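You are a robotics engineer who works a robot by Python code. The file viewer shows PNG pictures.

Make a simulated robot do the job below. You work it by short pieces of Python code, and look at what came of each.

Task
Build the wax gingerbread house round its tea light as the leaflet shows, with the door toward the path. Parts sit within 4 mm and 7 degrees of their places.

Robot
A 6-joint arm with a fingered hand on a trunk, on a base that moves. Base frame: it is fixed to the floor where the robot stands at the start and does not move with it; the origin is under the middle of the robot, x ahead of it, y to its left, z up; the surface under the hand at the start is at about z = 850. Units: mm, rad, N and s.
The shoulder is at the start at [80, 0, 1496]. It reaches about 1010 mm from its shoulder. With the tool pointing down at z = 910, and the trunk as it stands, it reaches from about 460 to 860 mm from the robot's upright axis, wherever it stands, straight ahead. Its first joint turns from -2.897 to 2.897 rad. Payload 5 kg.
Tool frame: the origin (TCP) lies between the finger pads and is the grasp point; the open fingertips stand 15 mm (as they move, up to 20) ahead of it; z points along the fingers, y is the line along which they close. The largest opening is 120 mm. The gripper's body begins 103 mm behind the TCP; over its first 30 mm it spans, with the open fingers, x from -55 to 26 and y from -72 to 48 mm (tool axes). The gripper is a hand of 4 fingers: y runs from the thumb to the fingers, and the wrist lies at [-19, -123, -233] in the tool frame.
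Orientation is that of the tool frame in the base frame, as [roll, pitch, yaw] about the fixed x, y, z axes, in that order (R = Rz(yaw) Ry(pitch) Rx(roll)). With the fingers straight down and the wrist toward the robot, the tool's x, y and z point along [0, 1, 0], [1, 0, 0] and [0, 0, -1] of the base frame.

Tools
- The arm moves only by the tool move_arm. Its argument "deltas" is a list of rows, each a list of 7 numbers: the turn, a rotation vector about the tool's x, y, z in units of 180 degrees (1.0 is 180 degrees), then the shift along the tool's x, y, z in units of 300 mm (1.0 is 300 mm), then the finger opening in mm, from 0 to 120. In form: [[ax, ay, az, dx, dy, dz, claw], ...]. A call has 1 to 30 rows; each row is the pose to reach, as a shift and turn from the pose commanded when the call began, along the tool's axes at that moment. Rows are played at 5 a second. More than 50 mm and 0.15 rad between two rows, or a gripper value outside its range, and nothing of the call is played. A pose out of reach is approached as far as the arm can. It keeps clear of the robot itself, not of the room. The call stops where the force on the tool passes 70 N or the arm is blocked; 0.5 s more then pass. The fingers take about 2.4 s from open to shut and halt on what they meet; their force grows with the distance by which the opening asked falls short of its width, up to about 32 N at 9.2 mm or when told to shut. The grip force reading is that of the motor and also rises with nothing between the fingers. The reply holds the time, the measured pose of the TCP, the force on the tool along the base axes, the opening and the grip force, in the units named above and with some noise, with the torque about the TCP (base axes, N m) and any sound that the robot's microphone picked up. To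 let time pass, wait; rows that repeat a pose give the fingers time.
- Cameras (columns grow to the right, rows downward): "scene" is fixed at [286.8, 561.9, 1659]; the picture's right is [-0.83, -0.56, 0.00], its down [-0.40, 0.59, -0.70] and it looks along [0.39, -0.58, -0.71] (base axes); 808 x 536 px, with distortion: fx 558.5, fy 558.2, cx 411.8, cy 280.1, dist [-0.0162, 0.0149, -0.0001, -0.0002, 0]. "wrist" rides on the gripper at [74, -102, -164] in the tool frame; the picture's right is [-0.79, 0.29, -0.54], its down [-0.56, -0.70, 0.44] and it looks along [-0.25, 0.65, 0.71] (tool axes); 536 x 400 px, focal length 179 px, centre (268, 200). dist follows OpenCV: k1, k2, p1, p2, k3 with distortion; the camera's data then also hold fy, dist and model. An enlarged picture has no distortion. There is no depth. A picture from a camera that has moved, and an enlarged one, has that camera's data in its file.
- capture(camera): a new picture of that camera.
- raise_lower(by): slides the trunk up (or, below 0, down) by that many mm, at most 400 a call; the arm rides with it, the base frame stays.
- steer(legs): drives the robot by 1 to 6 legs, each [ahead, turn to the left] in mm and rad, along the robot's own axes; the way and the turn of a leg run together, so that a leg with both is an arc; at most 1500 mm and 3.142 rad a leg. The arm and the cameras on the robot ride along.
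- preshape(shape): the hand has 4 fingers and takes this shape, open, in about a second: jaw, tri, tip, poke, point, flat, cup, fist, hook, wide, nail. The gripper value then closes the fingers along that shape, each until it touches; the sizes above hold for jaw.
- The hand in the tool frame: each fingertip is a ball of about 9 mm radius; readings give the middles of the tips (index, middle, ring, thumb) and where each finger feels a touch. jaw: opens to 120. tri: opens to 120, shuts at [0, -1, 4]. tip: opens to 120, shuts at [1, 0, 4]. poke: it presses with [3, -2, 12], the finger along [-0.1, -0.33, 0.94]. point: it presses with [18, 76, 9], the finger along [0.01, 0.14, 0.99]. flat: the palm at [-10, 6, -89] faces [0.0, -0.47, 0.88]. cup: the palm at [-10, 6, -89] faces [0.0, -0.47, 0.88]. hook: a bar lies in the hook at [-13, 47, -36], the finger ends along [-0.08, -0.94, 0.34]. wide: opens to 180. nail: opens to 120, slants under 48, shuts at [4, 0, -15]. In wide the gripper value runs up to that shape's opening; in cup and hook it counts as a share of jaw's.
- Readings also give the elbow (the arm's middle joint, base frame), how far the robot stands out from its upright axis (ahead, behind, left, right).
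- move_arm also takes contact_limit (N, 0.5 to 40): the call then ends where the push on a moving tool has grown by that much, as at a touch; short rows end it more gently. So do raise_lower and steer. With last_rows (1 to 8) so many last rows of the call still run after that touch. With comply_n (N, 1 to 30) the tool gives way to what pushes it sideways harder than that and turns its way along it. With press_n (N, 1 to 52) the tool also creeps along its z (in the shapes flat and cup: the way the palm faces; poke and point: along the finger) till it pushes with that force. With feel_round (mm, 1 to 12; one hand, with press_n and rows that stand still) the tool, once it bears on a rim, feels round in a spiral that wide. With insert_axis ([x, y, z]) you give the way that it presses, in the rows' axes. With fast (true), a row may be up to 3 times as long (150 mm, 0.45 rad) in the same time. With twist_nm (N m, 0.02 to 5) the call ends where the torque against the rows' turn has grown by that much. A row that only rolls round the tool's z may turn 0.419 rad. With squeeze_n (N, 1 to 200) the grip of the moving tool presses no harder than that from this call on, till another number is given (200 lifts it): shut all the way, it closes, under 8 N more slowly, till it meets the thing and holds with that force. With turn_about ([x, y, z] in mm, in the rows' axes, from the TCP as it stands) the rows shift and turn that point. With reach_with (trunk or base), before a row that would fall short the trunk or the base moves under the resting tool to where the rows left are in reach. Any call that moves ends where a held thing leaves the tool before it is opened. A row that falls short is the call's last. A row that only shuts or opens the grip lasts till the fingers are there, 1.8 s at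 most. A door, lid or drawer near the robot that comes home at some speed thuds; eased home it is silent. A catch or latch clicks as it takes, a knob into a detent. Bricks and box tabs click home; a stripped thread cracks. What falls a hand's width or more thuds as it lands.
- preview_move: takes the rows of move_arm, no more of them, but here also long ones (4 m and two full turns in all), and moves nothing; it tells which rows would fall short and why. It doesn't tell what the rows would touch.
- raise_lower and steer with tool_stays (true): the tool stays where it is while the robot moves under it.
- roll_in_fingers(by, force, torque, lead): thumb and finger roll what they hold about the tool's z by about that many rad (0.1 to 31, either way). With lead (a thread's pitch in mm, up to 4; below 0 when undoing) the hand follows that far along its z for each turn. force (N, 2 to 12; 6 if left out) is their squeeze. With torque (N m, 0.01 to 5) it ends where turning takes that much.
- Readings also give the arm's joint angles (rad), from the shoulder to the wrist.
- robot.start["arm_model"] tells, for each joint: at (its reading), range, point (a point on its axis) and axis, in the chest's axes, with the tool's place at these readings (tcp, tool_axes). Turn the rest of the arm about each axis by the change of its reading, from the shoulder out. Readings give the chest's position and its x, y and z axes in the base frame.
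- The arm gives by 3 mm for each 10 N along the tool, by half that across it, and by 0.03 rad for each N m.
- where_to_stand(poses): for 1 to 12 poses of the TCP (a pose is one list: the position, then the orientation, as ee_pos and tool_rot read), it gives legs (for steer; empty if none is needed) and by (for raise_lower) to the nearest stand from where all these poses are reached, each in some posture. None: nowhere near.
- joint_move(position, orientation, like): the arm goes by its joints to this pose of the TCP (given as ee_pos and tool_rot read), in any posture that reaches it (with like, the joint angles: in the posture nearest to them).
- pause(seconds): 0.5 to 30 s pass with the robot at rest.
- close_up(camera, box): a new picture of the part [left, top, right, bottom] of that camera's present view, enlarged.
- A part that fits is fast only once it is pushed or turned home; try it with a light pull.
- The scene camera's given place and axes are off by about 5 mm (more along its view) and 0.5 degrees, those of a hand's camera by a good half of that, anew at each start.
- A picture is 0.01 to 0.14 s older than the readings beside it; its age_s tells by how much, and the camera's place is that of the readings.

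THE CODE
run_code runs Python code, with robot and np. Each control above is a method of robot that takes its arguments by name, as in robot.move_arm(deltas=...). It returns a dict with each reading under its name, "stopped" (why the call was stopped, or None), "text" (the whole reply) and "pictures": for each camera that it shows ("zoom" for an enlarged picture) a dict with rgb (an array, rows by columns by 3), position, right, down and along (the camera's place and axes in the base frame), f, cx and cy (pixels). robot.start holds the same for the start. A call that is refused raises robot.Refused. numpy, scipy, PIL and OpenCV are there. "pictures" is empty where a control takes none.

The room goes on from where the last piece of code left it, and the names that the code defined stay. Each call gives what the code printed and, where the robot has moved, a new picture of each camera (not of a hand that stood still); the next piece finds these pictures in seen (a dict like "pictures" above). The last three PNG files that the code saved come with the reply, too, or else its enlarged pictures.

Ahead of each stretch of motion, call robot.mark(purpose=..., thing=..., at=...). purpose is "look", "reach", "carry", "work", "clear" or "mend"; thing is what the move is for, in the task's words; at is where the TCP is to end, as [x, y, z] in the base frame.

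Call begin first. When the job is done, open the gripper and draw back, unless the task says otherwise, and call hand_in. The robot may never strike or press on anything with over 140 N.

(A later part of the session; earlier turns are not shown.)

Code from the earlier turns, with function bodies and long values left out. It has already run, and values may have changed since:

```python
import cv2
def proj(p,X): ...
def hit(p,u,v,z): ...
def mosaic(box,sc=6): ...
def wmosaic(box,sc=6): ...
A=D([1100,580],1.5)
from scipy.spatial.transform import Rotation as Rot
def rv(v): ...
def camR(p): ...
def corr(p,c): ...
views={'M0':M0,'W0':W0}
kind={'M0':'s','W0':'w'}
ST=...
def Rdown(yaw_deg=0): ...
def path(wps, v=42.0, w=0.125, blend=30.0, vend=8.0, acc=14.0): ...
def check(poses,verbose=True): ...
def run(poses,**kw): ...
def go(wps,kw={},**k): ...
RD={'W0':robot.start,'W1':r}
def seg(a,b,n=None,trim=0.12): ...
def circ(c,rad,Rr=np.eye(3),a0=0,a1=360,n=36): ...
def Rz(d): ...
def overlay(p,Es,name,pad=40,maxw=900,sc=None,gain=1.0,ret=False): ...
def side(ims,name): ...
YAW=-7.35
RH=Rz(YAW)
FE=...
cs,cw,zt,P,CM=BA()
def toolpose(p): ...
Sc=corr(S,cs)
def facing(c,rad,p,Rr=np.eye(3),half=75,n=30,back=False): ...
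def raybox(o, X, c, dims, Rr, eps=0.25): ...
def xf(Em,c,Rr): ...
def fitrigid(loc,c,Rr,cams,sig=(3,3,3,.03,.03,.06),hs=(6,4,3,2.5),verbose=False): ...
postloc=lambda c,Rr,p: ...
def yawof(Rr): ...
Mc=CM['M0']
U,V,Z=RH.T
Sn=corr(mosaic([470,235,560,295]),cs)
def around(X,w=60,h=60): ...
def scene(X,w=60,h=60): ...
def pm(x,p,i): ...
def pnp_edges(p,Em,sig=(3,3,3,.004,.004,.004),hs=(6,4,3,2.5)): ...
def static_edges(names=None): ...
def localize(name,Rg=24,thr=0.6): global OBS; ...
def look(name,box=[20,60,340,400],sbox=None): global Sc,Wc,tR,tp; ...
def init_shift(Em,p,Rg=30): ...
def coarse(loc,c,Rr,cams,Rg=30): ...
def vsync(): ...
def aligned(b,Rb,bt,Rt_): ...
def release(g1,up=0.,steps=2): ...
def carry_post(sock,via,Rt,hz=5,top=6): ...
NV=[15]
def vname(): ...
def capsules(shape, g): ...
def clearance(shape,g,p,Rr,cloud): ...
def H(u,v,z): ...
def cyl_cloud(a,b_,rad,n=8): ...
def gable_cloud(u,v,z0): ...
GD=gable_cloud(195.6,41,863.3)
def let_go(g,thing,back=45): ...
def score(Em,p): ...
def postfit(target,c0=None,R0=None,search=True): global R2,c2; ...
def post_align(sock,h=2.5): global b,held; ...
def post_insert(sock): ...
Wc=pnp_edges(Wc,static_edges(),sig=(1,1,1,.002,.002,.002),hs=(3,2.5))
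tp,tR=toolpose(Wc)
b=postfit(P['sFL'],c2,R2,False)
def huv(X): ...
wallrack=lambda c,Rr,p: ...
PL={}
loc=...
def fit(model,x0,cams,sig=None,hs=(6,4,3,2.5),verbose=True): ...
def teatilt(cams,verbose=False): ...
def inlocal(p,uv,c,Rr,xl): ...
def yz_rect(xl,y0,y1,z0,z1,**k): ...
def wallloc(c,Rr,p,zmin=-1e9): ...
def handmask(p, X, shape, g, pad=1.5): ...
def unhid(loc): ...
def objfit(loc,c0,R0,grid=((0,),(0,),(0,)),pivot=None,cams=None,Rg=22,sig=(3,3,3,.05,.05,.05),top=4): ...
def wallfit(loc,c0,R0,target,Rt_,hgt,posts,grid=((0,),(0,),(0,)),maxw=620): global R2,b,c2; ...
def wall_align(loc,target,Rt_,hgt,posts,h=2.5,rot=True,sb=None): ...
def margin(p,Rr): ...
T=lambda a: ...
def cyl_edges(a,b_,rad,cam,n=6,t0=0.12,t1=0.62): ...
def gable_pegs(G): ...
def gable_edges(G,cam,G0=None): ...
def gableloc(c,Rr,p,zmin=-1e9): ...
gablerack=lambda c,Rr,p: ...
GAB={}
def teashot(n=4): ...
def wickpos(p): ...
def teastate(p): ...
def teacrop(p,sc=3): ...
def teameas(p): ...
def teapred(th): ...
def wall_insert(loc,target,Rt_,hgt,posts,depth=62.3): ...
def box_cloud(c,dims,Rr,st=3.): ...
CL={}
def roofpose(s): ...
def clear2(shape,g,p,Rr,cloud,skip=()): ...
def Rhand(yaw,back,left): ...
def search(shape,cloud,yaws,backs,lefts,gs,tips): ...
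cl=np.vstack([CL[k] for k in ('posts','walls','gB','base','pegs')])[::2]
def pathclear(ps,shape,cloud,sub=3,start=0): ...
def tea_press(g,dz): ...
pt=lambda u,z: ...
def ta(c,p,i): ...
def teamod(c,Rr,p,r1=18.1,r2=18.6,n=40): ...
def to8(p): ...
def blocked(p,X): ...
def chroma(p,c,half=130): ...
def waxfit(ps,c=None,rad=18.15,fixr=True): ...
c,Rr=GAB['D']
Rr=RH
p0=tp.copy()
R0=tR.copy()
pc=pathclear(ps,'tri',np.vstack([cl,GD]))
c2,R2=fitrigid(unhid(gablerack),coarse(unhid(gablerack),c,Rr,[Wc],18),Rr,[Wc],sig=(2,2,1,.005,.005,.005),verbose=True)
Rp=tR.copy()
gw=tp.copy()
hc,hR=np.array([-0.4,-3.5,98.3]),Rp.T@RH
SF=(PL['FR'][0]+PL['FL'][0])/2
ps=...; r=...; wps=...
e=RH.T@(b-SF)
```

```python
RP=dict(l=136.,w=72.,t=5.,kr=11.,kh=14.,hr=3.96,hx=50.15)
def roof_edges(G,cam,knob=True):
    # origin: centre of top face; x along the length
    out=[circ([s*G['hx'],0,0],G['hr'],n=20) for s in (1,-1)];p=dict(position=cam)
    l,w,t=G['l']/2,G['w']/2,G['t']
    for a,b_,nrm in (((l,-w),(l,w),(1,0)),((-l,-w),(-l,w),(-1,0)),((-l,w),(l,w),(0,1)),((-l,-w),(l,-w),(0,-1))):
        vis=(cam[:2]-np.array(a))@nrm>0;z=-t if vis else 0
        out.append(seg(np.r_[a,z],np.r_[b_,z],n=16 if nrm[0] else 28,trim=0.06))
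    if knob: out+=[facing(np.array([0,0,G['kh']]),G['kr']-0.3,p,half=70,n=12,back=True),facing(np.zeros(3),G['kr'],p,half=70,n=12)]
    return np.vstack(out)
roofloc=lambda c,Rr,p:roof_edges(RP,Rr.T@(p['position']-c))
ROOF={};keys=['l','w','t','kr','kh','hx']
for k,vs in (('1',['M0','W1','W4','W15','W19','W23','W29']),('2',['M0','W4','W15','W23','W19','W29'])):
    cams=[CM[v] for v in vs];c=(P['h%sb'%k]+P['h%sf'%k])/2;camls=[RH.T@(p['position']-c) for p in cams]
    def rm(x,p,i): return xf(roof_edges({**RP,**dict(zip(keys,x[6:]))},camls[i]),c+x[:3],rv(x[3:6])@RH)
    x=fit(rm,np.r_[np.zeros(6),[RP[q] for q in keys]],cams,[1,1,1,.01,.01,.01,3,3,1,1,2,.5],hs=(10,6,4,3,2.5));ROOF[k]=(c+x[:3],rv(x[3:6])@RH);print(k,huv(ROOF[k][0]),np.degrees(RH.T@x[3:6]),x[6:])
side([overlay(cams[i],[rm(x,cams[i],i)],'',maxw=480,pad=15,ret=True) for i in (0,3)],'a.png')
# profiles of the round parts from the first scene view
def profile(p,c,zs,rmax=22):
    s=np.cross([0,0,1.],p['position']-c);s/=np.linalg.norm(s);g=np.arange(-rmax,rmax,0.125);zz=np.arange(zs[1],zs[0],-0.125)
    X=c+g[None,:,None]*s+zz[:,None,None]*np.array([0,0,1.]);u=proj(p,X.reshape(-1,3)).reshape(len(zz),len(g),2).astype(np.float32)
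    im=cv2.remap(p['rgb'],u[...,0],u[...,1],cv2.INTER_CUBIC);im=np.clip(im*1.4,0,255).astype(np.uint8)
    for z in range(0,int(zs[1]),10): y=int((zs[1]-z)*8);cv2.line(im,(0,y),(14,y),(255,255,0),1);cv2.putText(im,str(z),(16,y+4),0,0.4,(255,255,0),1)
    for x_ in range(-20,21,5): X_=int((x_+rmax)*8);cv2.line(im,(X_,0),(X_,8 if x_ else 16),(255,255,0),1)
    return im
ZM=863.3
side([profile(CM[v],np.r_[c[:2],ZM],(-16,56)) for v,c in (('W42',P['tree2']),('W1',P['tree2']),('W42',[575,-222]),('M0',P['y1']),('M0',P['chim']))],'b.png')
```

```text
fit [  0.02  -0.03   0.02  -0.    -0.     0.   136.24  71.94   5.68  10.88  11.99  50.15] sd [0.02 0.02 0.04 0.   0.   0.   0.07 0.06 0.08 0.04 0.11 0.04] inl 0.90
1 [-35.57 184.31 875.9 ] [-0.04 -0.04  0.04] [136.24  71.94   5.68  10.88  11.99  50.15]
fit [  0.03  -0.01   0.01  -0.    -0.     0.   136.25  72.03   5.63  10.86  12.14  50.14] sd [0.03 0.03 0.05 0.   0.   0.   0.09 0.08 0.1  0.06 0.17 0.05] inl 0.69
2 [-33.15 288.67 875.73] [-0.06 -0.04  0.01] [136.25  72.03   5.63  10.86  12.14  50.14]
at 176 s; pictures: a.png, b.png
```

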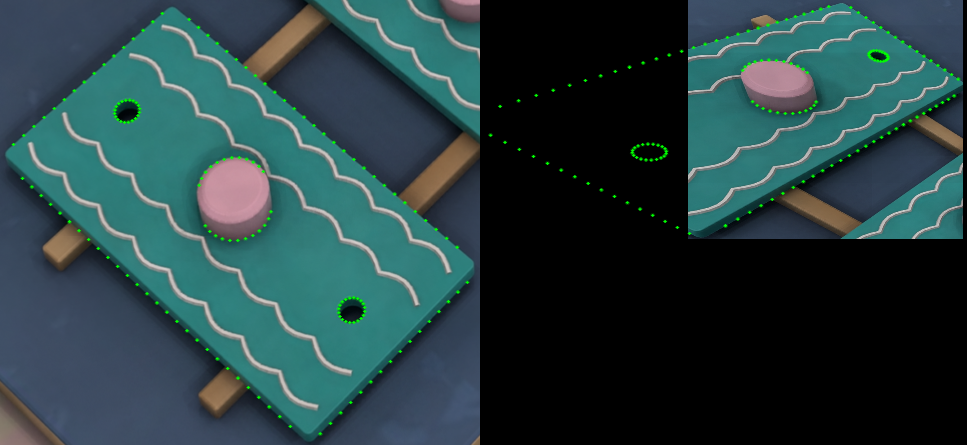

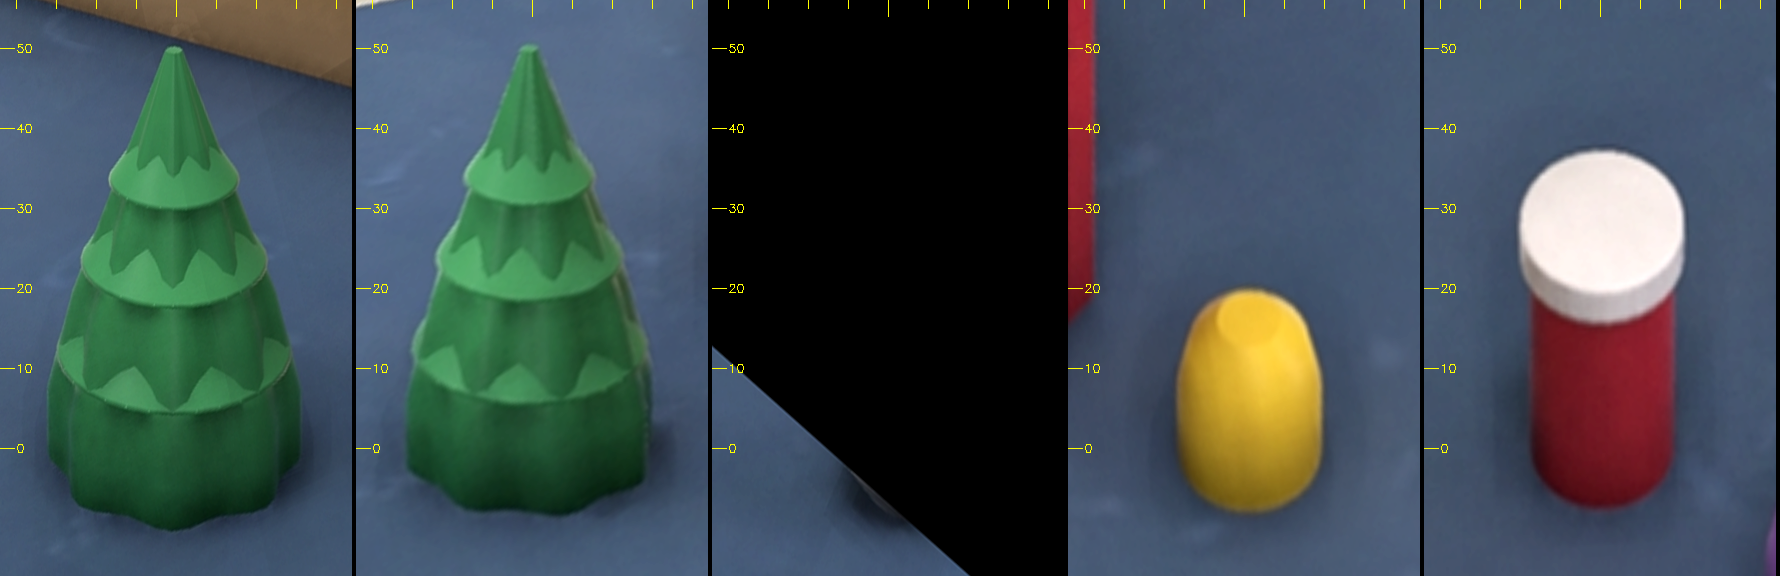

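```python
def rev_edges(prof,cam,n=14,bottom=True,top=None):
    # silhouette of a body of revolution about local z ; prof = list of pieces [(z,r),...]
    out=[];az=np.arctan2(cam[1],cam[0]);rho=np.hypot(cam[0],cam[1])
    for piece in prof:
        pz=np.array(piece,float);zs=np.linspace(pz[0,0],pz[-1,0],n+2)[1:-1]
        def pts(zs,sg):
            rr=np.interp(zs,*pz.T);dr=(np.interp(zs+.6,*pz.T)-np.interp(zs-.6,*pz.T))/(np.minimum(zs+.6,pz[-1,0])-np.maximum(zs-.6,pz[0,0]))
            cs_=(rr+dr*(cam[2]-zs))/rho;a=az+sg*np.arccos(np.clip(cs_,-1,1));X=np.c_[rr*np.cos(a),rr*np.sin(a),zs]
            nrm=np.c_[np.cos(a),np.sin(a),-dr];t=np.cross(nrm,cam-X);return np.c_[X,t/np.linalg.norm(t,axis=1)[:,None]][np.abs(cs_)<1]
        out+=[pts(zs,1),pts(zs,-1)]
    p=dict(position=cam)
    if bottom: out.append(facing(np.array([0,0,prof[0][0][0]]),prof[0][0][1],p,half=65,n=14))
    if top: out.append(circ([0,0,top[0]],top[1],n=18))
    return np.vstack(out)
PROF={'gum':dict(prof=[[(0,9.0),(3,9.1),(7,8.8),(10,8.1),(13,6.7),(15,5.3),(16.3,4.0)]],n=16),
      'chim':dict(prof=[[(0,8.9),(17,8.9)]],n=10,top=(28.3,10.2)),
      'tree':dict(prof=[[(0,15.6),(11,14.8)],[(13,14.2),(23,11.3)],[(25,10.6),(33,7.9)],[(37,5.9),(49.5,1.0)]],n=6,bottom=False),
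      'snow':dict(prof=[[(2,9.5),(5,11.7),(8,12.7),(11,12.8),(14,12.2),(17,10.8),(20,8.5)]],n=14,bottom=False,top=(40.6,5.0))}
def revloc(kind_): return lambda c,Rr,p:rev_edges(cam=Rr.T@(p['position']-c),**PROF[kind_])
PART={}
P['snow']=hit(Sn,278,101,ZM+40.6)
for k,kd,vs in (('y1','gum',['M0','W0','W6','W14']),('y2','gum',['M0','W0','W15']),('pu1','gum',['M0','W0','W6','W14','W33']),('pu2','gum',['M0','W0','W6','W33']),('chim','chim',['M0','W0','W6','W14','W33']),('tree1','tree',['M0','W0','W1','W6','W33']),('tree2','tree',['M0','W1','W15','W42']),('snow','snow',['W6','W14','W15'])):
    cams=[CM[v] for v in vs]+([Sn] if k=='snow' else []);c,Rr=fitrigid(revloc(kd),np.r_[P[k][:2],ZM],np.eye(3),cams,sig=(2,2,.2,1e-4,1e-4,1e-4),verbose=False);PART[k]=c;print(k,c,huv(c))
ims=[overlay(p_,[xf(revloc(kd)(PART[k],np.eye(3),p_),PART[k],np.eye(3))],'',maxw=330,pad=15,ret=True,gain=1.3) for k,kd,p_ in (('y1','gum',CM['W6']),('pu2','gum',CM['W33']),('chim','chim',CM['W6']),('tree2','tree',CM['W42']),('snow','snow',Sn))]
side(ims,'a.png')
# ridge
RD_=dict(l=136.,w=16.,t=12.,hx=50.15)
def ridge_edges(G,cam):
    out=[circ([s*G['hx'],0,0],3.96,n=20) for s in (1,-1)];l,w,t=G['l']/2,G['w']/2,G['t']
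    for a,b_,nrm in (((l,-w),(l,w),(1,0)),((-l,-w),(-l,w),(-1,0)),((-l,w),(l,w),(0,1)),((-l,-w),(l,-w),(0,-1))):
        vis=(cam[:2]-np.array(a))@nrm>0
        for z in ([0,-t] if vis else [0]): out.append(seg(np.r_[a,z],np.r_[b_,z],n=5 if nrm[0] else 28,trim=0.27 if nrm[0] else 0.05))
    return np.vstack(out)
ridgeloc=lambda c,Rr,p:ridge_edges(RD_,Rr.T@(p['position']-c))
c=(P['rh1']+P['rh2'])/2;Rr=Rz(np.degrees(np.arctan2(*(P['rh1']-P['rh2'])[1::-1])));cams=[CM[v] for v in ('M0','W0','W6','W14')];camls=[Rr.T@(p['position']-c) for p in cams]
rm=lambda x,p,i:xf(ridge_edges({**RD_,**dict(zip(['l','w','t'],x[6:]))},camls[i]),c+x[:3],rv(x[3:6])@Rr)
x=fit(rm,np.r_[np.zeros(6),136,16,12],cams,[1,1,1,.01,.01,.01,3,2,2],hs=(10,6,4,3,2.5));RIDGE=(c+x[:3],rv(x[3:6])@Rr);print(RIDGE[0],yawof(RIDGE[1]));RD_.update(l=x[6],w=x[7],t=x[8])
# base pegs
PEG={}
pegloc=lambda c,Rr,p:rev_edges([[(0,2.87),(7,2.87)],[(8.3,2.75),(12,1.1)]],Rr.T@(p['position']-c),n=6)
for k,uv in (('R',A(1266,486)),('S',A(1165,616)),('L',A(818,940))):
    c=hit(Mc,*uv,zt);PEG[k]=fitrigid(pegloc,c,np.eye(3),[CM[v] for v in ('M0','W1','W2','W42')],sig=(1,1,.1,1e-4,1e-4,1e-4))[0];print(k,huv(PEG[k]))
side([profile(Sn,PART['snow'],(-16,56)),profile(CM['W15'],PART['snow'],(-16,56)),profile(CM['W42'],PEG['L'],(-16,56)),overlay(CM['W14'],[rm(x,CM['W14'],3)],'',maxw=500,pad=15,ret=True)],'b.png')
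```

```text
y1 [ 555.55 -294.15  863.62] [  -2.73 -286.34  863.62]
y2 [ 440.91 -307.08  863.57] [-114.77 -313.82  863.57]
pu1 [ 703.25 -207.64  863.55] [ 132.69 -181.64  863.55]
pu2 [734.49 -74.02 863.27] [146.58 -45.12 863.27]
chim [ 740.63 -214.46  863.31] [ 170.63 -183.62  863.31]
tree1 [743.82 -31.59 863.61] [150.41  -1.85 863.61]
tree2 [703.9  213.84 863.35] [ 79.41 236.46 863.35]
snow [ 565.64 -216.19  863.44] [  -2.69 -207.73  863.44]
fit [ -0.02   0.02   0.    -0.    -0.    -0.   136.38  16.05  11.27] sd [0.07 0.06 0.1  0.   0.01 0.   0.16 0.11 0.16] inl 0.98
[ 711.23 -317.39  875.61] 89.80436110152668
R [-92.2  -72.36 885.32]
S [-96.23 -32.18 885.27]
L [-92.25  72.31 885.2 ]
at 176 s; pictures: a.png, b.png
```

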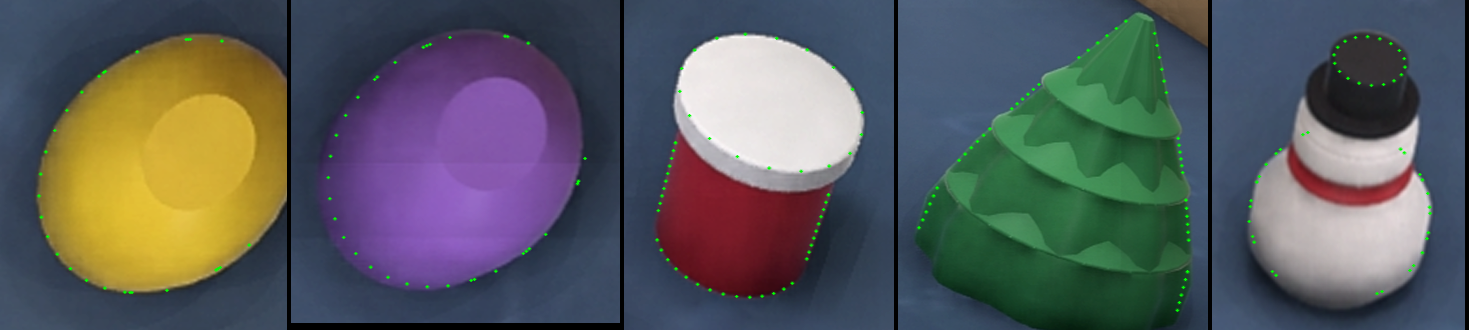

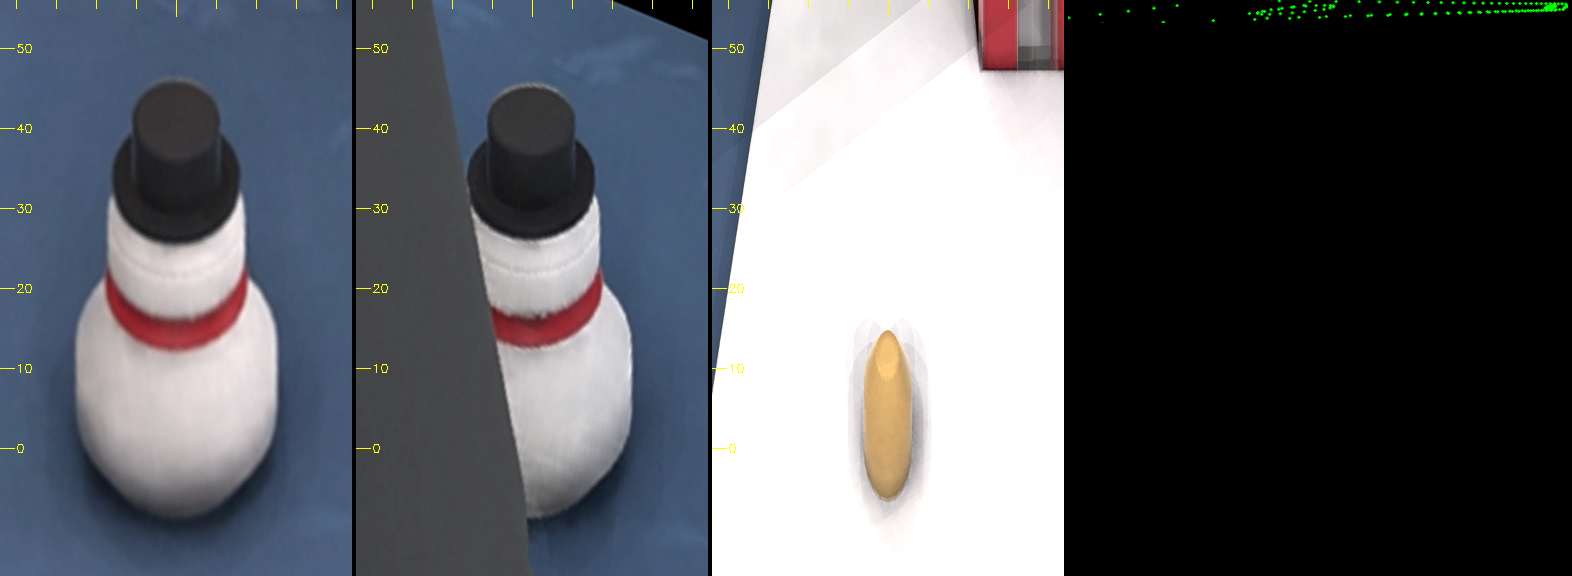

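```python
from scipy.spatial import ConvexHull
def hull_edges(prof,cam,n=40):
    pz=np.array(prof,float);zs=np.linspace(pz[0,0],pz[-1,0],30);rr=np.interp(zs,*pz.T);a=np.linspace(0,2*np.pi,120,endpoint=False)
    X=np.stack([rr[:,None]*np.cos(a),rr[:,None]*np.sin(a),zs[:,None]+0*a],-1).reshape(-1,3)
    w=-cam/np.linalg.norm(cam);e1=np.cross(w,[0,0,1.]);e1/=np.linalg.norm(e1);e2=np.cross(w,e1);d=X-cam;uv=np.c_[d@e1,d@e2]/(d@w)[:,None]
    hv=ConvexHull(uv).vertices;hv=np.r_[hv,hv[0]];s=np.r_[0,np.cumsum(np.linalg.norm(np.diff(uv[hv],axis=0),axis=1))]
    at=lambda t:np.stack([np.interp(t%s[-1],s,X[hv,k]) for k in range(3)],-1)
    t=np.linspace(0,s[-1],n,endpoint=False);T_=at(t+s[-1]/150)-at(t-s[-1]/150);return np.c_[at(t),T_/np.linalg.norm(T_,axis=1)[:,None]]
def gumloc(c,Rr,p):
    return np.vstack([hull_edges(PROF['gum']['prof'][0],Rr.T@(p['position']-c)),circ([0,0,16.3],3.9,n=12)])
# base outline and rack
BO=dict(u0=-117.,u1=73.,v=93.5)
def base_edges(G):
    z=zt-0.3;return np.vstack([seg(H(G['u0'],-G['v'],z),H(G['u0'],G['v'],z),n=30,trim=.06),seg(H(G['u1'],-G['v'],z),H(G['u1'],G['v'],z),n=30,trim=.06),seg(H(G['u0'],G['v'],z),H(G['u1'],G['v'],z),n=30,trim=.06),seg(H(G['u0'],-G['v'],z),H(G['u1'],-G['v'],z),n=30,trim=.06)])
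x=fit(lambda x,p,i:base_edges(dict(u0=x[0],u1=x[1],v=x[2])),[-117,73,93.5],[CM[v] for v in ('M0','W1','W2','W4','W15')],[3,3,3],hs=(14,8,4,3));BO=dict(u0=x[0],u1=x[1],v=x[2])
OCC=[(P['s'+s]+[0,0,31],[20.5,20.5,63],RH) for s in PL]+[(H(0,v,zt+31),[90,7,63],RH) for v in (45,-45)]
for u in (50,-50):
    OCC+=[(H(u,0,zt+31),[7,80,63],RH)]+[(H(u,0,zt+63+k*7+3.5),[7,2*(59-k*8.3),7.5],RH) for k in range(6)]
OCC.append((H(-22,0,zt-11.5),[190,187,22],RH))
FREEPEG={'L','R','S'};HELDBOX=[]
def occluded(p,X,extra=(),hand=True):
    hid=np.zeros(len(X),bool)
    for bc,dm,R_ in list(OCC)+list(extra): hid|=raybox(p['position'],X,bc,dm,R_,eps=0.9)
    if hand: hid|=handmask(p,X,ST['last']['shape'],ST['last']['opening'],3)
    return hid
def static_model(p,extra=()):
    Es=[FE[k](P[k]) for k in FE]+[base_edges(BO)]+[xf(pegloc(PEG[k],np.eye(3),p),PEG[k],np.eye(3)) for k in FREEPEG]
    for s in PL:
        Em=postloc(*PL[s],p);Em=Em[(Em[:,2]>-59)&(Em[:,2]<-3)];Es.append(xf(Em,*PL[s]))
    Em=np.vstack(Es);Em=Em[(Em[:,:3]-p['position'])@p['along']>40];u=proj(p,Em[:,:3]);Hh_,W_=p['rgb'].shape[:2]
    Em=Em[(u.min(1)>12)&(u[:,0]<W_-12)&(u[:,1]<Hh_-12)];return Em[~occluded(p,Em[:,:3],extra)]
def look2(box=[0,20,360,400],sbox=None,extra=lambda:(),dbg=None):
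    global Wc,Sc,tp,tR
    name=vname();views[name]=wmosaic(box);kind[name]='w';RD[name]=ST['last']
    Wc,got=localize(name);tp,tR=toolpose(Wc);Em=static_model(Wc,extra())
    if len(Em)>40:
        Wc=pnp_edges(Wc,Em,sig=(2,2,2,.003,.003,.003),hs=(4,3,2.5) if len(got)>2 else (14,9,6,4,3,2.5));tp,tR=toolpose(Wc)
    CM[name]=Wc;print(name,'feat',[g[0] for g in got],len(Em),'tool',huv(tp),'- ee',tp-ST['last']['ee_pos'])
    if sbox: Sc=corr(mosaic(sbox),cs)
    if dbg: overlay(Wc,[static_model(Wc,extra())],dbg,maxw=900,pad=20)
    old=[k for k in views if k[0]=='W' and 46<=int(k[1:])<NV[0]-14]
    for k in old: views.pop(k);CM.pop(k,None)
RP.update(l=136.25,w=72,t=5.7,kr=10.9,kh=12.3)
r=let_go(24,'door gable');p0=tp.copy();R0=tR.copy()
c,Rr=ROOF['1'];Rp=Rhand(0,3,0);gr=c+[0,0,10.8]-Rp@[0,-1,4]
robot.mark(purpose='reach',thing='roof half',at=gr.tolist())
wps=[(p0+[0,0,48],R0,30),(gr+[0,-30,135],Rp,40),(gr+[0,0,60],Rp,38),(gr+[0,0,4],Rp,36)]
ps=path(wps,blend=25);pc=pathclear(ps,'tri',np.vstack([CL[k] for k in ('posts','walls','gB','gD')]));print(pc);assert min(pc)>3
r=go(wps,blend=25);print(r['fingertips'])
look2(sbox=[370,225,530,385])
c2,R2=fitrigid(unhid(roofloc),c,Rr,[Wc],sig=(2,2,2,.003,.003,.003),verbose=True);print('knob base in tool',tR.T@(c2-tp),c2-c)
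overlay(Wc,[xf(unhid(roofloc)(c2,R2,Wc),c2,R2)],'a.png',maxw=600,pad=30)
GPL={}
gvis=lambda c,Rr,p:(lambda Em:Em[Em[:,2]>64.5])(gableloc(c,Rr,p))
for k,u in (('B',50),('D',-50)):
    c_,R_=fitrigid(gvis,H(u,0,zt),RH,[Sc],sig=(.5,.5,.1,.003,.015,.01),verbose=True);GPL[k]=(c_,R_);print(k,huv(c_),np.degrees(Rot.from_matrix(RH.T@R_).as_rotvec()))
overlay(Sc,[xf(gvis(*GPL[k],Sc),*GPL[k]) for k in GPL],'b.png',maxw=800,pad=30)
```

```text
fit [-117.26   73.75   95.3 ] sd [0.02 0.06 0.02] inl 0.85
t 177.8 pos [545.7, -4.9, 982.8] err [-1.1 -0.7 -1. ] [-0.12  0.02  0.06] F [0.2, -0.1, 0.1] T [0.01, -0.02, 0.01] open 25.3 gf 0.1 
   | mean force: [0.06, -0.12, 0.54]
   | joints allow a turn about the tool's z of: [1.222, -1.745]
[6.9, 8.1, 19.9, 40.7, 54.6, 81.8, 95.8, 92.5, 88.5, 86.0, 84.2]
t 180.3 pos [582.7, 175.6, 893.2] err [-1.3 -1.1 -1.5] [-0.49  0.22 -0.2 ] F [0.5, -0.5, -0.6] T [0.03, -0.01, -0.01] open 37.4 gf 0.1 
   | joints allow a turn about the tool's z of: [2.443, -3.491]
[[12.2, 27.8, 4.2], [-11.4, 27.3, 5.4], [-33.6, -7.6, -66.2], [-0.3, -28.2, 3.2]]
fit [ 0.13  0.36  0.14 -0.    0.   -0.  ] sd [0.23 0.27 0.24 0.   0.   0.  ] inl 0.76
W50 feat ['h1f', 'h2b', 'h2f'] 169 tool [-35.25 185.48 893.18] - ee [ 0.95  2.35 -0.02]
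fit [ 0.05 -0.01 -0.1  -0.   -0.   -0.  ] sd [0.06 0.07 0.18 0.   0.   0.  ] inl 0.84
knob base in tool [-1.05 -1.17 17.35] [ 0.05 -0.01 -0.1 ]
fit [ 0.19 -0.08  0.01 -0.    0.    0.02] sd [0.3 0.2 0.1 0.  0.  0. ] inl 0.84
B [ 50.2   -0.05 885.17] [-0.14  0.18  1.09]
fit [-0.17 -0.63  0.02  0.    0.   -0.02] sd [0.33 0.2  0.1  0.   0.   0.  ] inl 0.66
D [-50.09  -0.64 885.18] [ 0.05  0.18 -0.99]
at 180 s; pictures: scene, wrist, a.png, b.png
```

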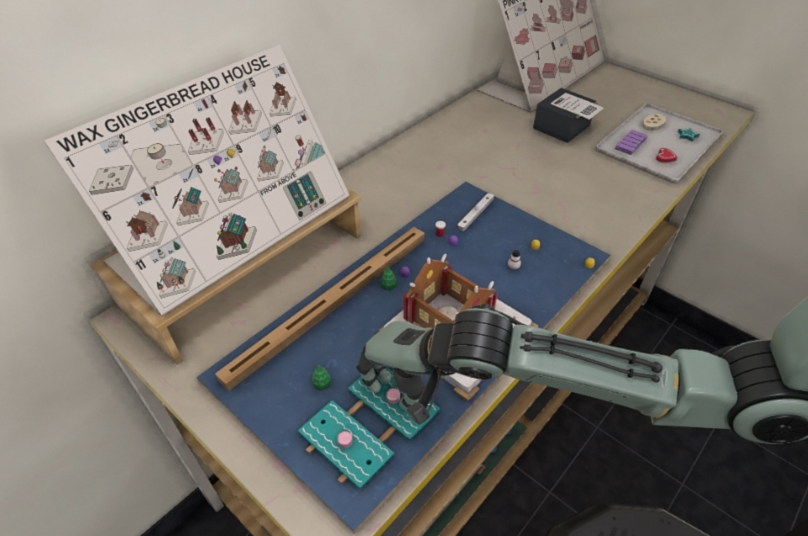

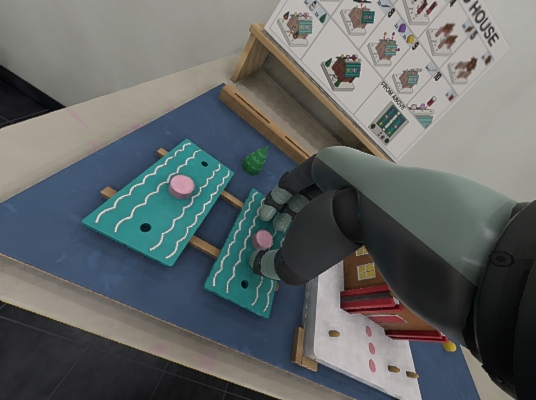

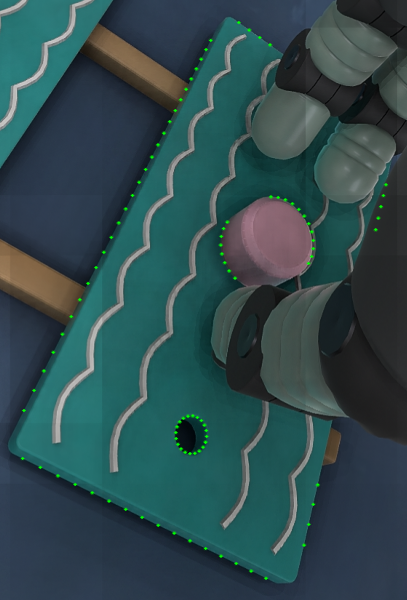

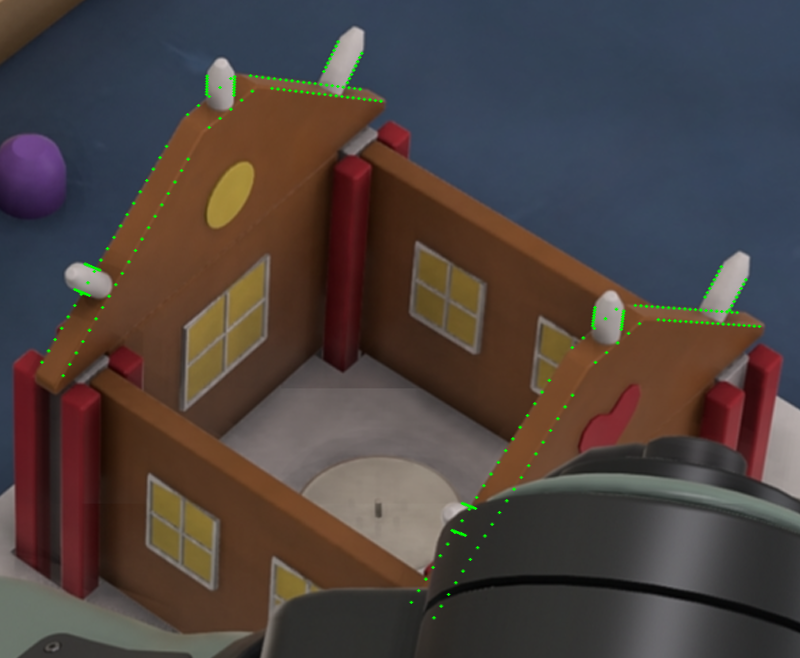

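```python
vsync();R0=tR.copy();p0=tp+tR@[-1.0,0,0]
r=run([(p0+[0,0,-d],R0,32) for d in (1.2,2.4,3.4,4.4,5.4,6.2)],contact_limit=1.8)
z1=r['ee_pos'][2];print(r['fingertips'])
p0=ST['p']+[0,0,0.3];R0=ST['R'].copy()
r=run([(p0,R0,0),(p0,R0,0),(p0,R0,0),(p0,R0,0)],squeeze_n=12);print(r['fingertips'])
look2(sbox=[330,350,450,450])
c2,R2=objfit(unhid(roofloc),c,Rr,cams=[Wc],Rg=10);print('knob base in tool',tR.T@(c2-tp),c2-c,np.degrees(Rot.from_matrix(RH.T@R2).as_rotvec()))
side([overlay(p_,[xf(unhid(roofloc)(c2,R2,p_),c2,R2)],'a.png',maxw=600,pad=30,ret=True) for p_ in (Wc,Sc)],'a.png')
```

```text
t 181.5 pos [581.2, 175.6, 891.7] err [0. 0. 0.] [0. 0. 0.] F [-1.0, 0.5, -0.9] T [-0.03, 0.0, 0.02] open 29.8 gf 10.3 STOP stopped in row 3: the force on the tool changed by as much as was asked; the commanded pose now lies on the row's line, as far along as the tool got
   | joints allow a turn about the tool's z of: [2.443, -3.491]
   | stopped in row 3: the force on the tool changed by as much as was asked; the commanded pose now lies on the row's line, as far along as the tool got
[[11.0, 21.2, 3.7], [-10.7, 20.2, 2.8], [-32.8, -7.9, -69.3], [1.1, -16.6, 0.7]]
t 183.5 pos [581.3, 175.6, 891.7] err [ 0.1  0.  -0.3] [0. 0. 0.] F [0.3, -0.1, 0.0] T [0.02, -0.02, 0.02] open 18.6 gf 5.7 
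   | mean force: [0.06, -0.36, 0.07]
   | joints allow a turn about the tool's z of: [2.443, -3.491]
[[10.6, 19.8, 4.4], [-11.1, 5.8, 2.9], [-31.9, -8.4, -71.0], [0.7, -17.0, 2.6]]
fit [-0.13 -0.09  0.38  0.    0.    0.  ] sd [0.24 0.35 0.3  0.   0.   0.  ] inl 0.59
W51 feat ['h2b', 'h2f'] 172 tool [-34.86 184.19 891.56] - ee [ 2.57  1.02 -0.14]
fit [ 0.09 -0.05 -0.32  0.   -0.    0.  ] sd [0.16 0.16 0.49 0.01 0.   0.  ] inl 0.43
knob base in tool [-1.37  1.87 17.12] [ 3.18 -2.03 -1.34] [ 0.06 -0.65 -1.13]
at 184 s; pictures: scene, wrist, a.png
```

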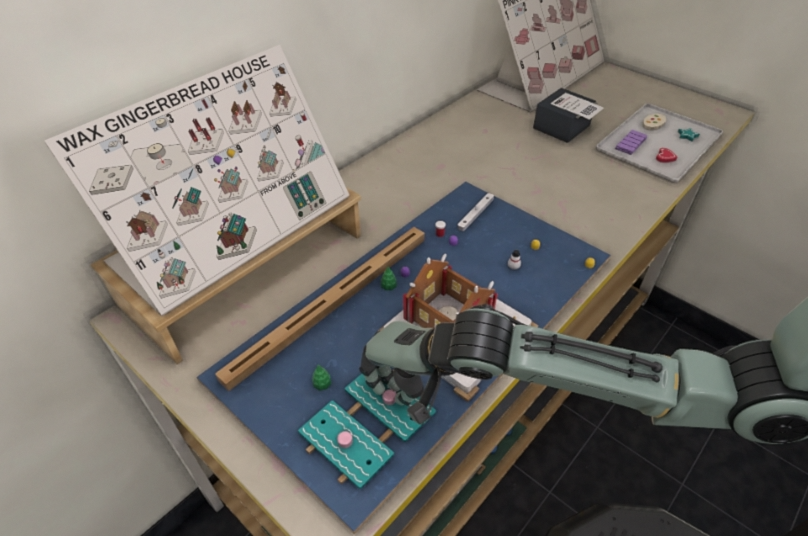

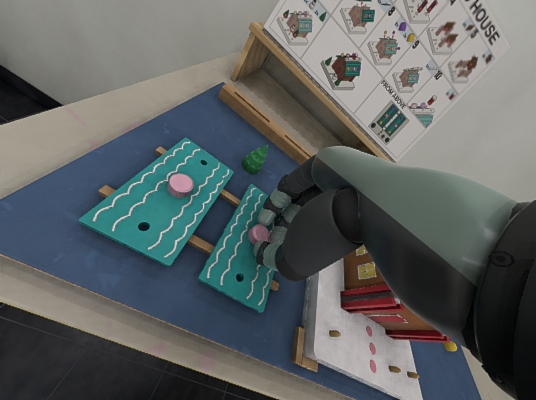

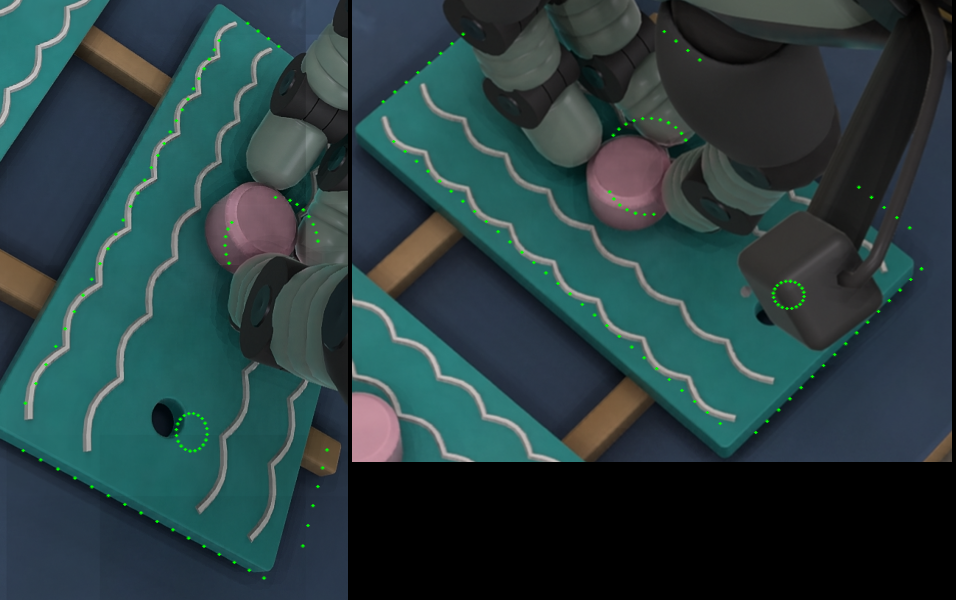

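```python
c2,R2=objfit(unhid(roofloc),c+7*V,Rr,((0,),(0,),(-4,-2,0,2,4)),cams=[Wc,Sc],Rg=14,sig=(3,3,1,.01,.01,.05));print('knob base in tool',tR.T@(c2-tp),RH.T@(c2-c),np.degrees(Rot.from_matrix(RH.T@R2).as_rotvec()))
tips=[tp+tR@np.array(t) for t in ST['last']['fingertips']];print([round(t[2]-c2[2],1) for t in tips])
Em=lambda p_:[circ(tips[i],9,camR(p_),n=24) for i in (0,1,3)]+[circ(c2,10.9,n=24),circ(c2+[0,0,12.3],10.9,n=24)]
side([overlay(p_,Em(p_),'a.png',maxw=650,pad=35,ret=True,gain=1.4) for p_ in (Wc,Sc)],'a.png')
```

```text
fit [-0.  0.  0.  0.  0. -0.] sd [0.07 0.07 0.15 0.   0.   0.  ] inl 0.83
knob base in tool [ 5.93  1.56 15.73] [ 3.07  5.71 -0.01] [ 0.08  0.08 -1.2 ]
[np.float64(12.2), np.float64(13.1), np.float64(86.4), np.float64(12.2)]
at 184 s; pictures: a.png
```

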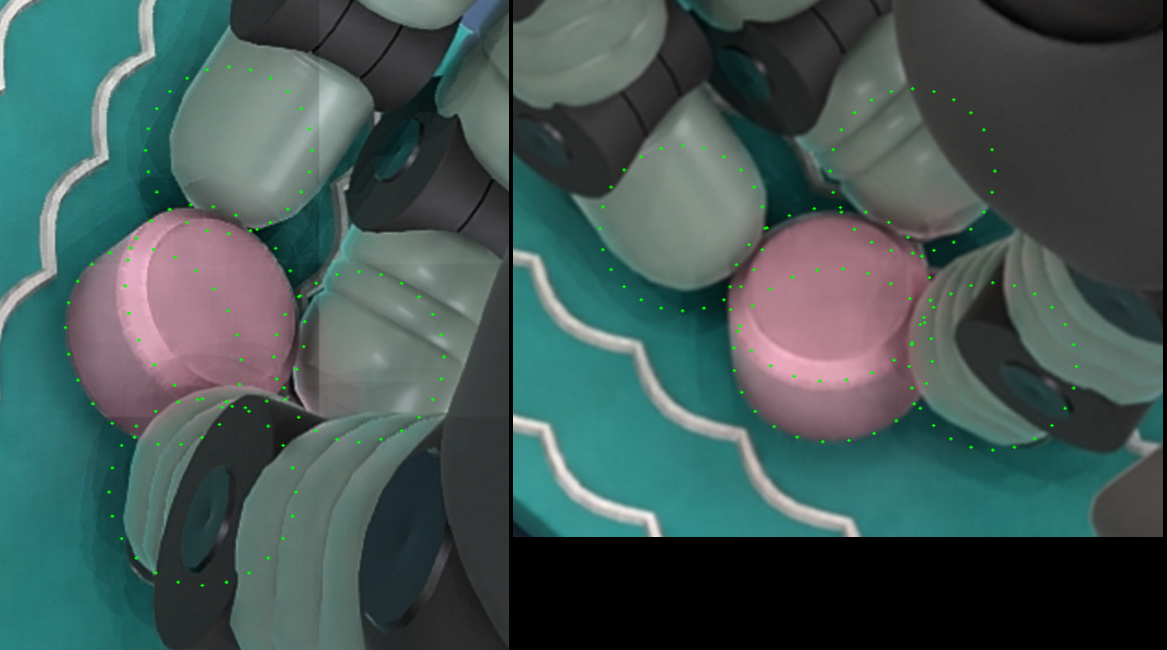

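```python
robot.mark(purpose='mend',thing='roof half',at=(c2+[0,0,13]).tolist())
vsync();R0=Rz(-1)@tR;r=run([(tp.copy(),tR.copy(),31)]);print(r['fingertips'])
p0=tp+tR@[5.9,2.3,0]
r=run([(tp+tR@[3,1.2,0],R0,31)]+[(p0+[0,0,-d],R0,31) for d in (0,1.2,2.4,3.4,4.4,5.4,6.4,7.4)],contact_limit=3);print(r['fingertips'])
cR1,RR1=c2,R2
look2(sbox=[330,350,450,450])
c2,R2=fitrigid(unhid(roofloc),cR1,RR1,[Wc,Sc],sig=(3,3,1,.01,.01,.05),verbose=True);print('knob base in tool',tR.T@(c2-tp),RH.T@(c2-cR1))
tips=[tp+tR@np.array(t) for t in ST['last']['fingertips']];print([round(t[2]-c2[2],1) for t in tips])
side([overlay(p_,Em(p_),'a.png',maxw=550,pad=35,ret=True,gain=1.4) for p_ in (Wc,Sc)],'a.png')
```

```text
t 184.6 pos [581.4, 175.6, 891.9] err [-2.5 -1.   0.3] [-0.16  0.01  0.04] F [0.0, -0.1, 0.7] T [0.02, 0.04, -0.02] open 31.3 gf 0.1 
   | mean force: [0.02, -0.06, 0.43]
   | touch: [-, -, -, [5.2, -29.6, 14.5]]
   | joints allow a turn about the tool's z of: [2.443, -3.491]
[[11.3, 23.9, 5.2], [-11.6, 23.8, 4.5], [-32.7, -8.3, -65.3], [0.1, -25.9, 3.4]]
t 186.2 pos [585.0, 180.7, 893.0] err [0. 0. 0.] [0. 0. 0.] F [0.3, -0.6, 0.4] T [0.0, 0.03, 0.03] open 31.5 gf 0.1 STOP stopped in row 5: the force on the tool changed by as much as was asked; the commanded pose now lies on the row's line, as far along as the tool got
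   | touch: [-, -, -, [5.0, -30.1, 15.4]]
   | joints allow a turn about the tool's z of: [2.443, -3.491]
   | stopped in row 5: the force on the tool changed by as much as was asked; the commanded pose now lies on the row's line, as far along as the tool got
[[11.3, 23.9, 5.2], [-11.6, 23.8, 4.5], [-32.7, -8.3, -65.3], [0.1, -25.9, 3.4]]
fit [ 0.01  0.09  0.69 -0.    0.    0.  ] sd [0.25 0.35 0.32 0.   0.   0.  ] inl 0.58
W52 feat ['h2b', 'h2f'] 169 tool [-32.59 189.71 891.64] - ee [ 1.84  1.1  -1.36]
fit [ 0.03 -0.01 -0.04 -0.   -0.   -0.  ] sd [0.06 0.07 0.17 0.   0.   0.  ] inl 0.79
knob base in tool [ 0.4  -0.66 15.77] [ 0.03 -0.01 -0.04]
[np.float64(11.7), np.float64(12.5), np.float64(80.8), np.float64(11.1)]
at 186 s; pictures: scene, wrist, a.png
```

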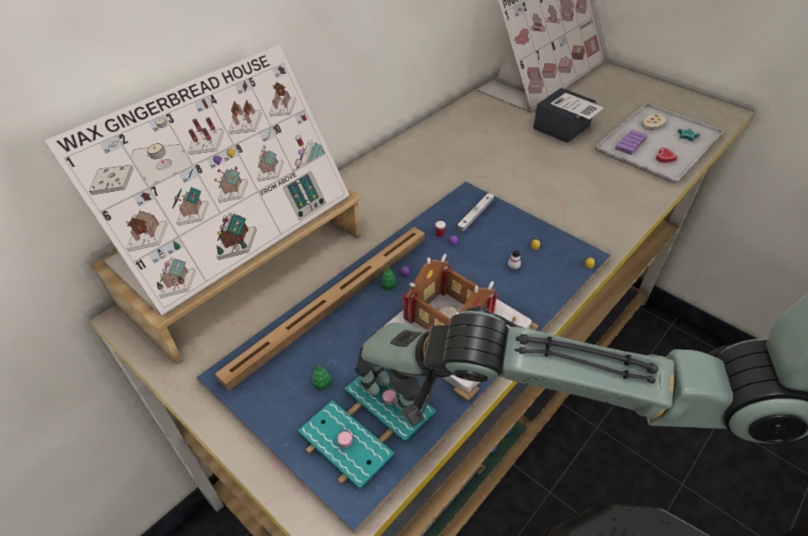

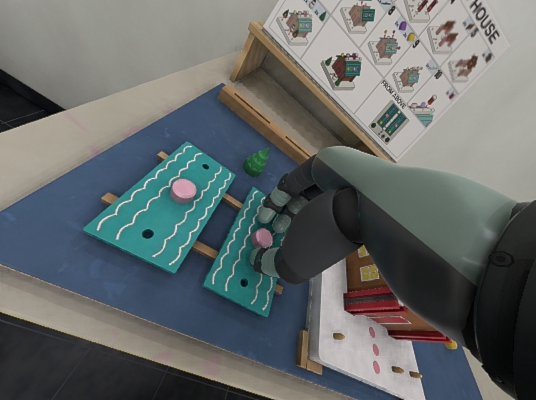

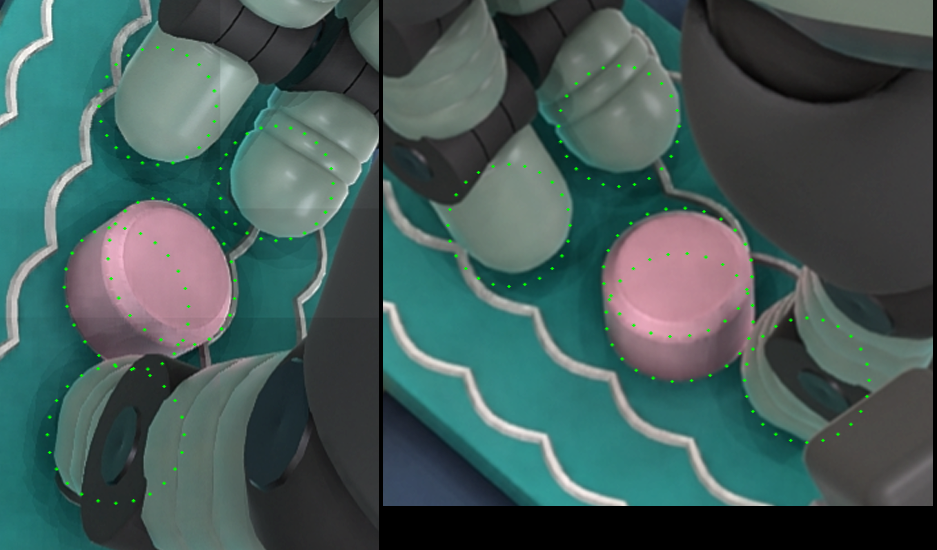

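```python
vsync();R0=rv(np.radians(1.3)*V)@tR;p0=tp+tR@[0.4,-0.3,0]+[0,0,0.2]
r=run([(p0,R0,31),(p0,R0,31)]);
r=run([(p0,R0,0)],squeeze_n=6.5);print(r['fingertips'])
look2(sbox=[330,350,450,450])
c2,R2=objfit(unhid(roofloc),cR1,RR1,((0,),(0,),(-2,0,2)),cams=[Wc,Sc],Rg=14,sig=(3,3,1,.01,.01,.05));print('knob base in tool',tR.T@(c2-tp),RH.T@(c2-cR1))
tips=[tp+tR@np.array(t) for t in ST['last']['fingertips']];print([round(t[2]-c2[2],1) for t in tips])
side([overlay(p_,Em(p_),'a.png',maxw=550,pad=35,ret=True,gain=1.4) for p_ in (Wc,Sc)],'a.png')
```

```text
t 187.0 pos [585.1, 181.6, 891.4] err [-1.5 -0.6 -0.4] [-0.02  0.02  0.15] F [0.0, 1.1, 0.3] T [-0.01, 0.0, 0.03] open 31.0 gf 0.1 
   | joints allow a turn about the tool's z of: [2.443, -3.142]
t 188.3 pos [585.1, 181.5, 891.6] err [-1.5 -0.7 -0.2] [-0.02  0.02  0.15] F [-0.8, 0.6, 1.0] T [0.02, 0.0, 0.03] open 12.7 gf 4.4 
   | mean force: [0.01, 0.05, 0.15]
   | touch: [[7.2, 7.7, 6.6], [-6.7, 5.5, 6.0], -, [0.9, -12.3, 4.8]]
   | joints allow a turn about the tool's z of: [2.443, -3.142]
[[11.1, 12.6, 5.7], [-10.8, 12.8, 4.9], [-32.7, -8.0, -65.5], [-0.5, -21.3, 3.2]]
fit [-0.04 -0.16  0.52  0.    0.    0.  ] sd [0.26 0.36 0.33 0.   0.   0.  ] inl 0.58
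W53 feat ['h2b', 'h2f'] 173 tool [-32.68 190.54 891.72] - ee [1.75 1.14 0.12]
fit [-0.  0.  0.  0.  0. -0.] sd [0.06 0.07 0.16 0.   0.   0.  ] inl 0.80
knob base in tool [-0.51 -1.6  15.81] [-1.34 -0.04 -0.02]
[np.float64(10.4), np.float64(11.4), np.float64(81.3), np.float64(12.1)]
at 188 s; pictures: scene, wrist, a.png
```

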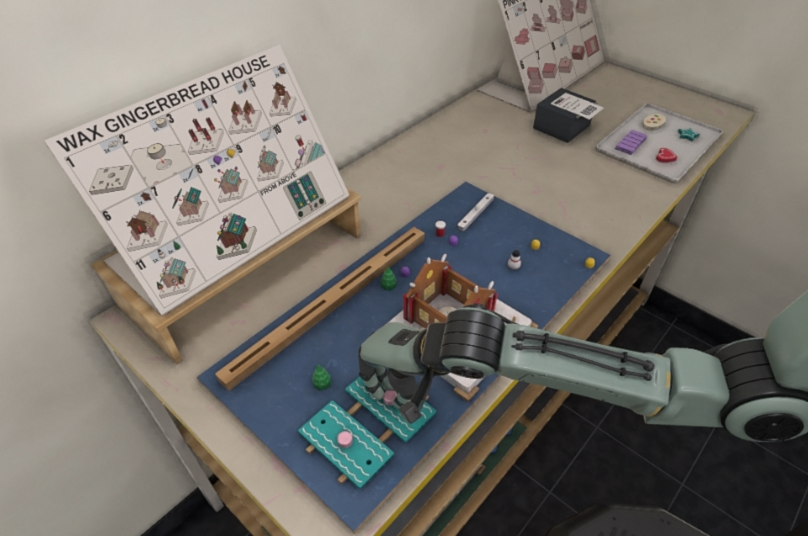

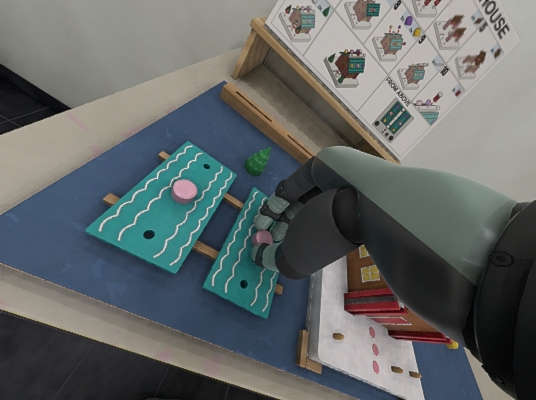

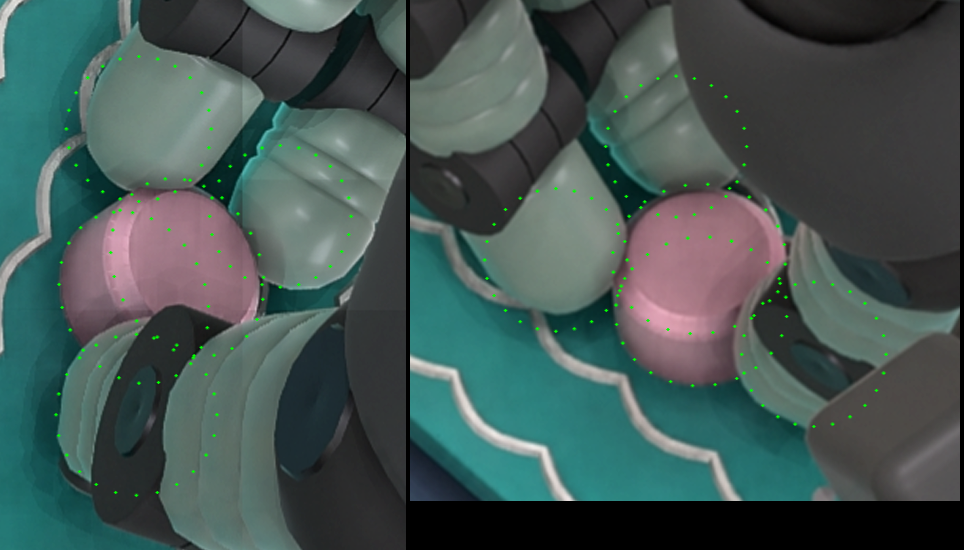

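```python
vsync();p0=tp.copy();R0=tR.copy();held=(tR.T@(c2-tp),tR.T@R2)
FE.pop('h1b');FE.pop('h1f')
robot.mark(purpose='carry',thing='roof half',at=H(0,-52,981).tolist())
r=run([(p0+[0,0,d],R0,0) for d in (0,0,3,10,22)],squeeze_n=9);print(r['fingertips'])
look2(sbox=[330,340,450,450])
c2,R2=objfit(unhid(roofloc),tp+tR@held[0],tR@held[1],((-3,0,3),(-3,0,3),(0,)),cams=[Wc,Sc],Rg=14);print('knob base in tool',tR.T@(c2-tp),np.degrees(Rot.from_matrix(held[1].T@tR.T@R2).as_rotvec()))
side([overlay(p_,[xf(unhid(roofloc)(c2,R2,p_),c2,R2)],'a.png',maxw=500,pad=20,ret=True) for p_ in (Wc,Sc)],'a.png')
```

```text
t 189.8 pos [585.0, 180.8, 914.1] err [-1.9 -1.8  0.4] [-0.09  0.13  0.15] F [0.3, 0.7, -0.7] T [0.04, -0.02, -0.01] open 11.1 gf 8.6 
   | touch: [[8.3, 5.9, 6.1], [-6.1, 7.1, 5.9], -, [0.6, -12.6, 5.0]]
   | joints allow a turn about the tool's z of: [1.571, -3.491]
[[12.0, 13.3, 4.8], [-10.3, 12.5, 4.2], [-32.9, -4.8, -77.9], [-0.2, -19.0, 3.6]]
fit [ 0.2  -0.15  0.3   0.    0.    0.  ] sd [0.28 0.21 0.22 0.   0.   0.  ] inl 0.78
W54 feat ['dot1', 'h2b', 'h2f'] 215 tool [-33.22 190.17 913.71] - ee [ 1.26  1.54 -0.39]
fit [-0.  0.  0.  0.  0. -0.] sd [0.06 0.08 0.17 0.   0.   0.  ] inl 0.82
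knob base in tool [-0.09 -0.98 16.08] [-0.22  0.65  2.2 ]
at 190 s; pictures: scene, wrist, a.png
```

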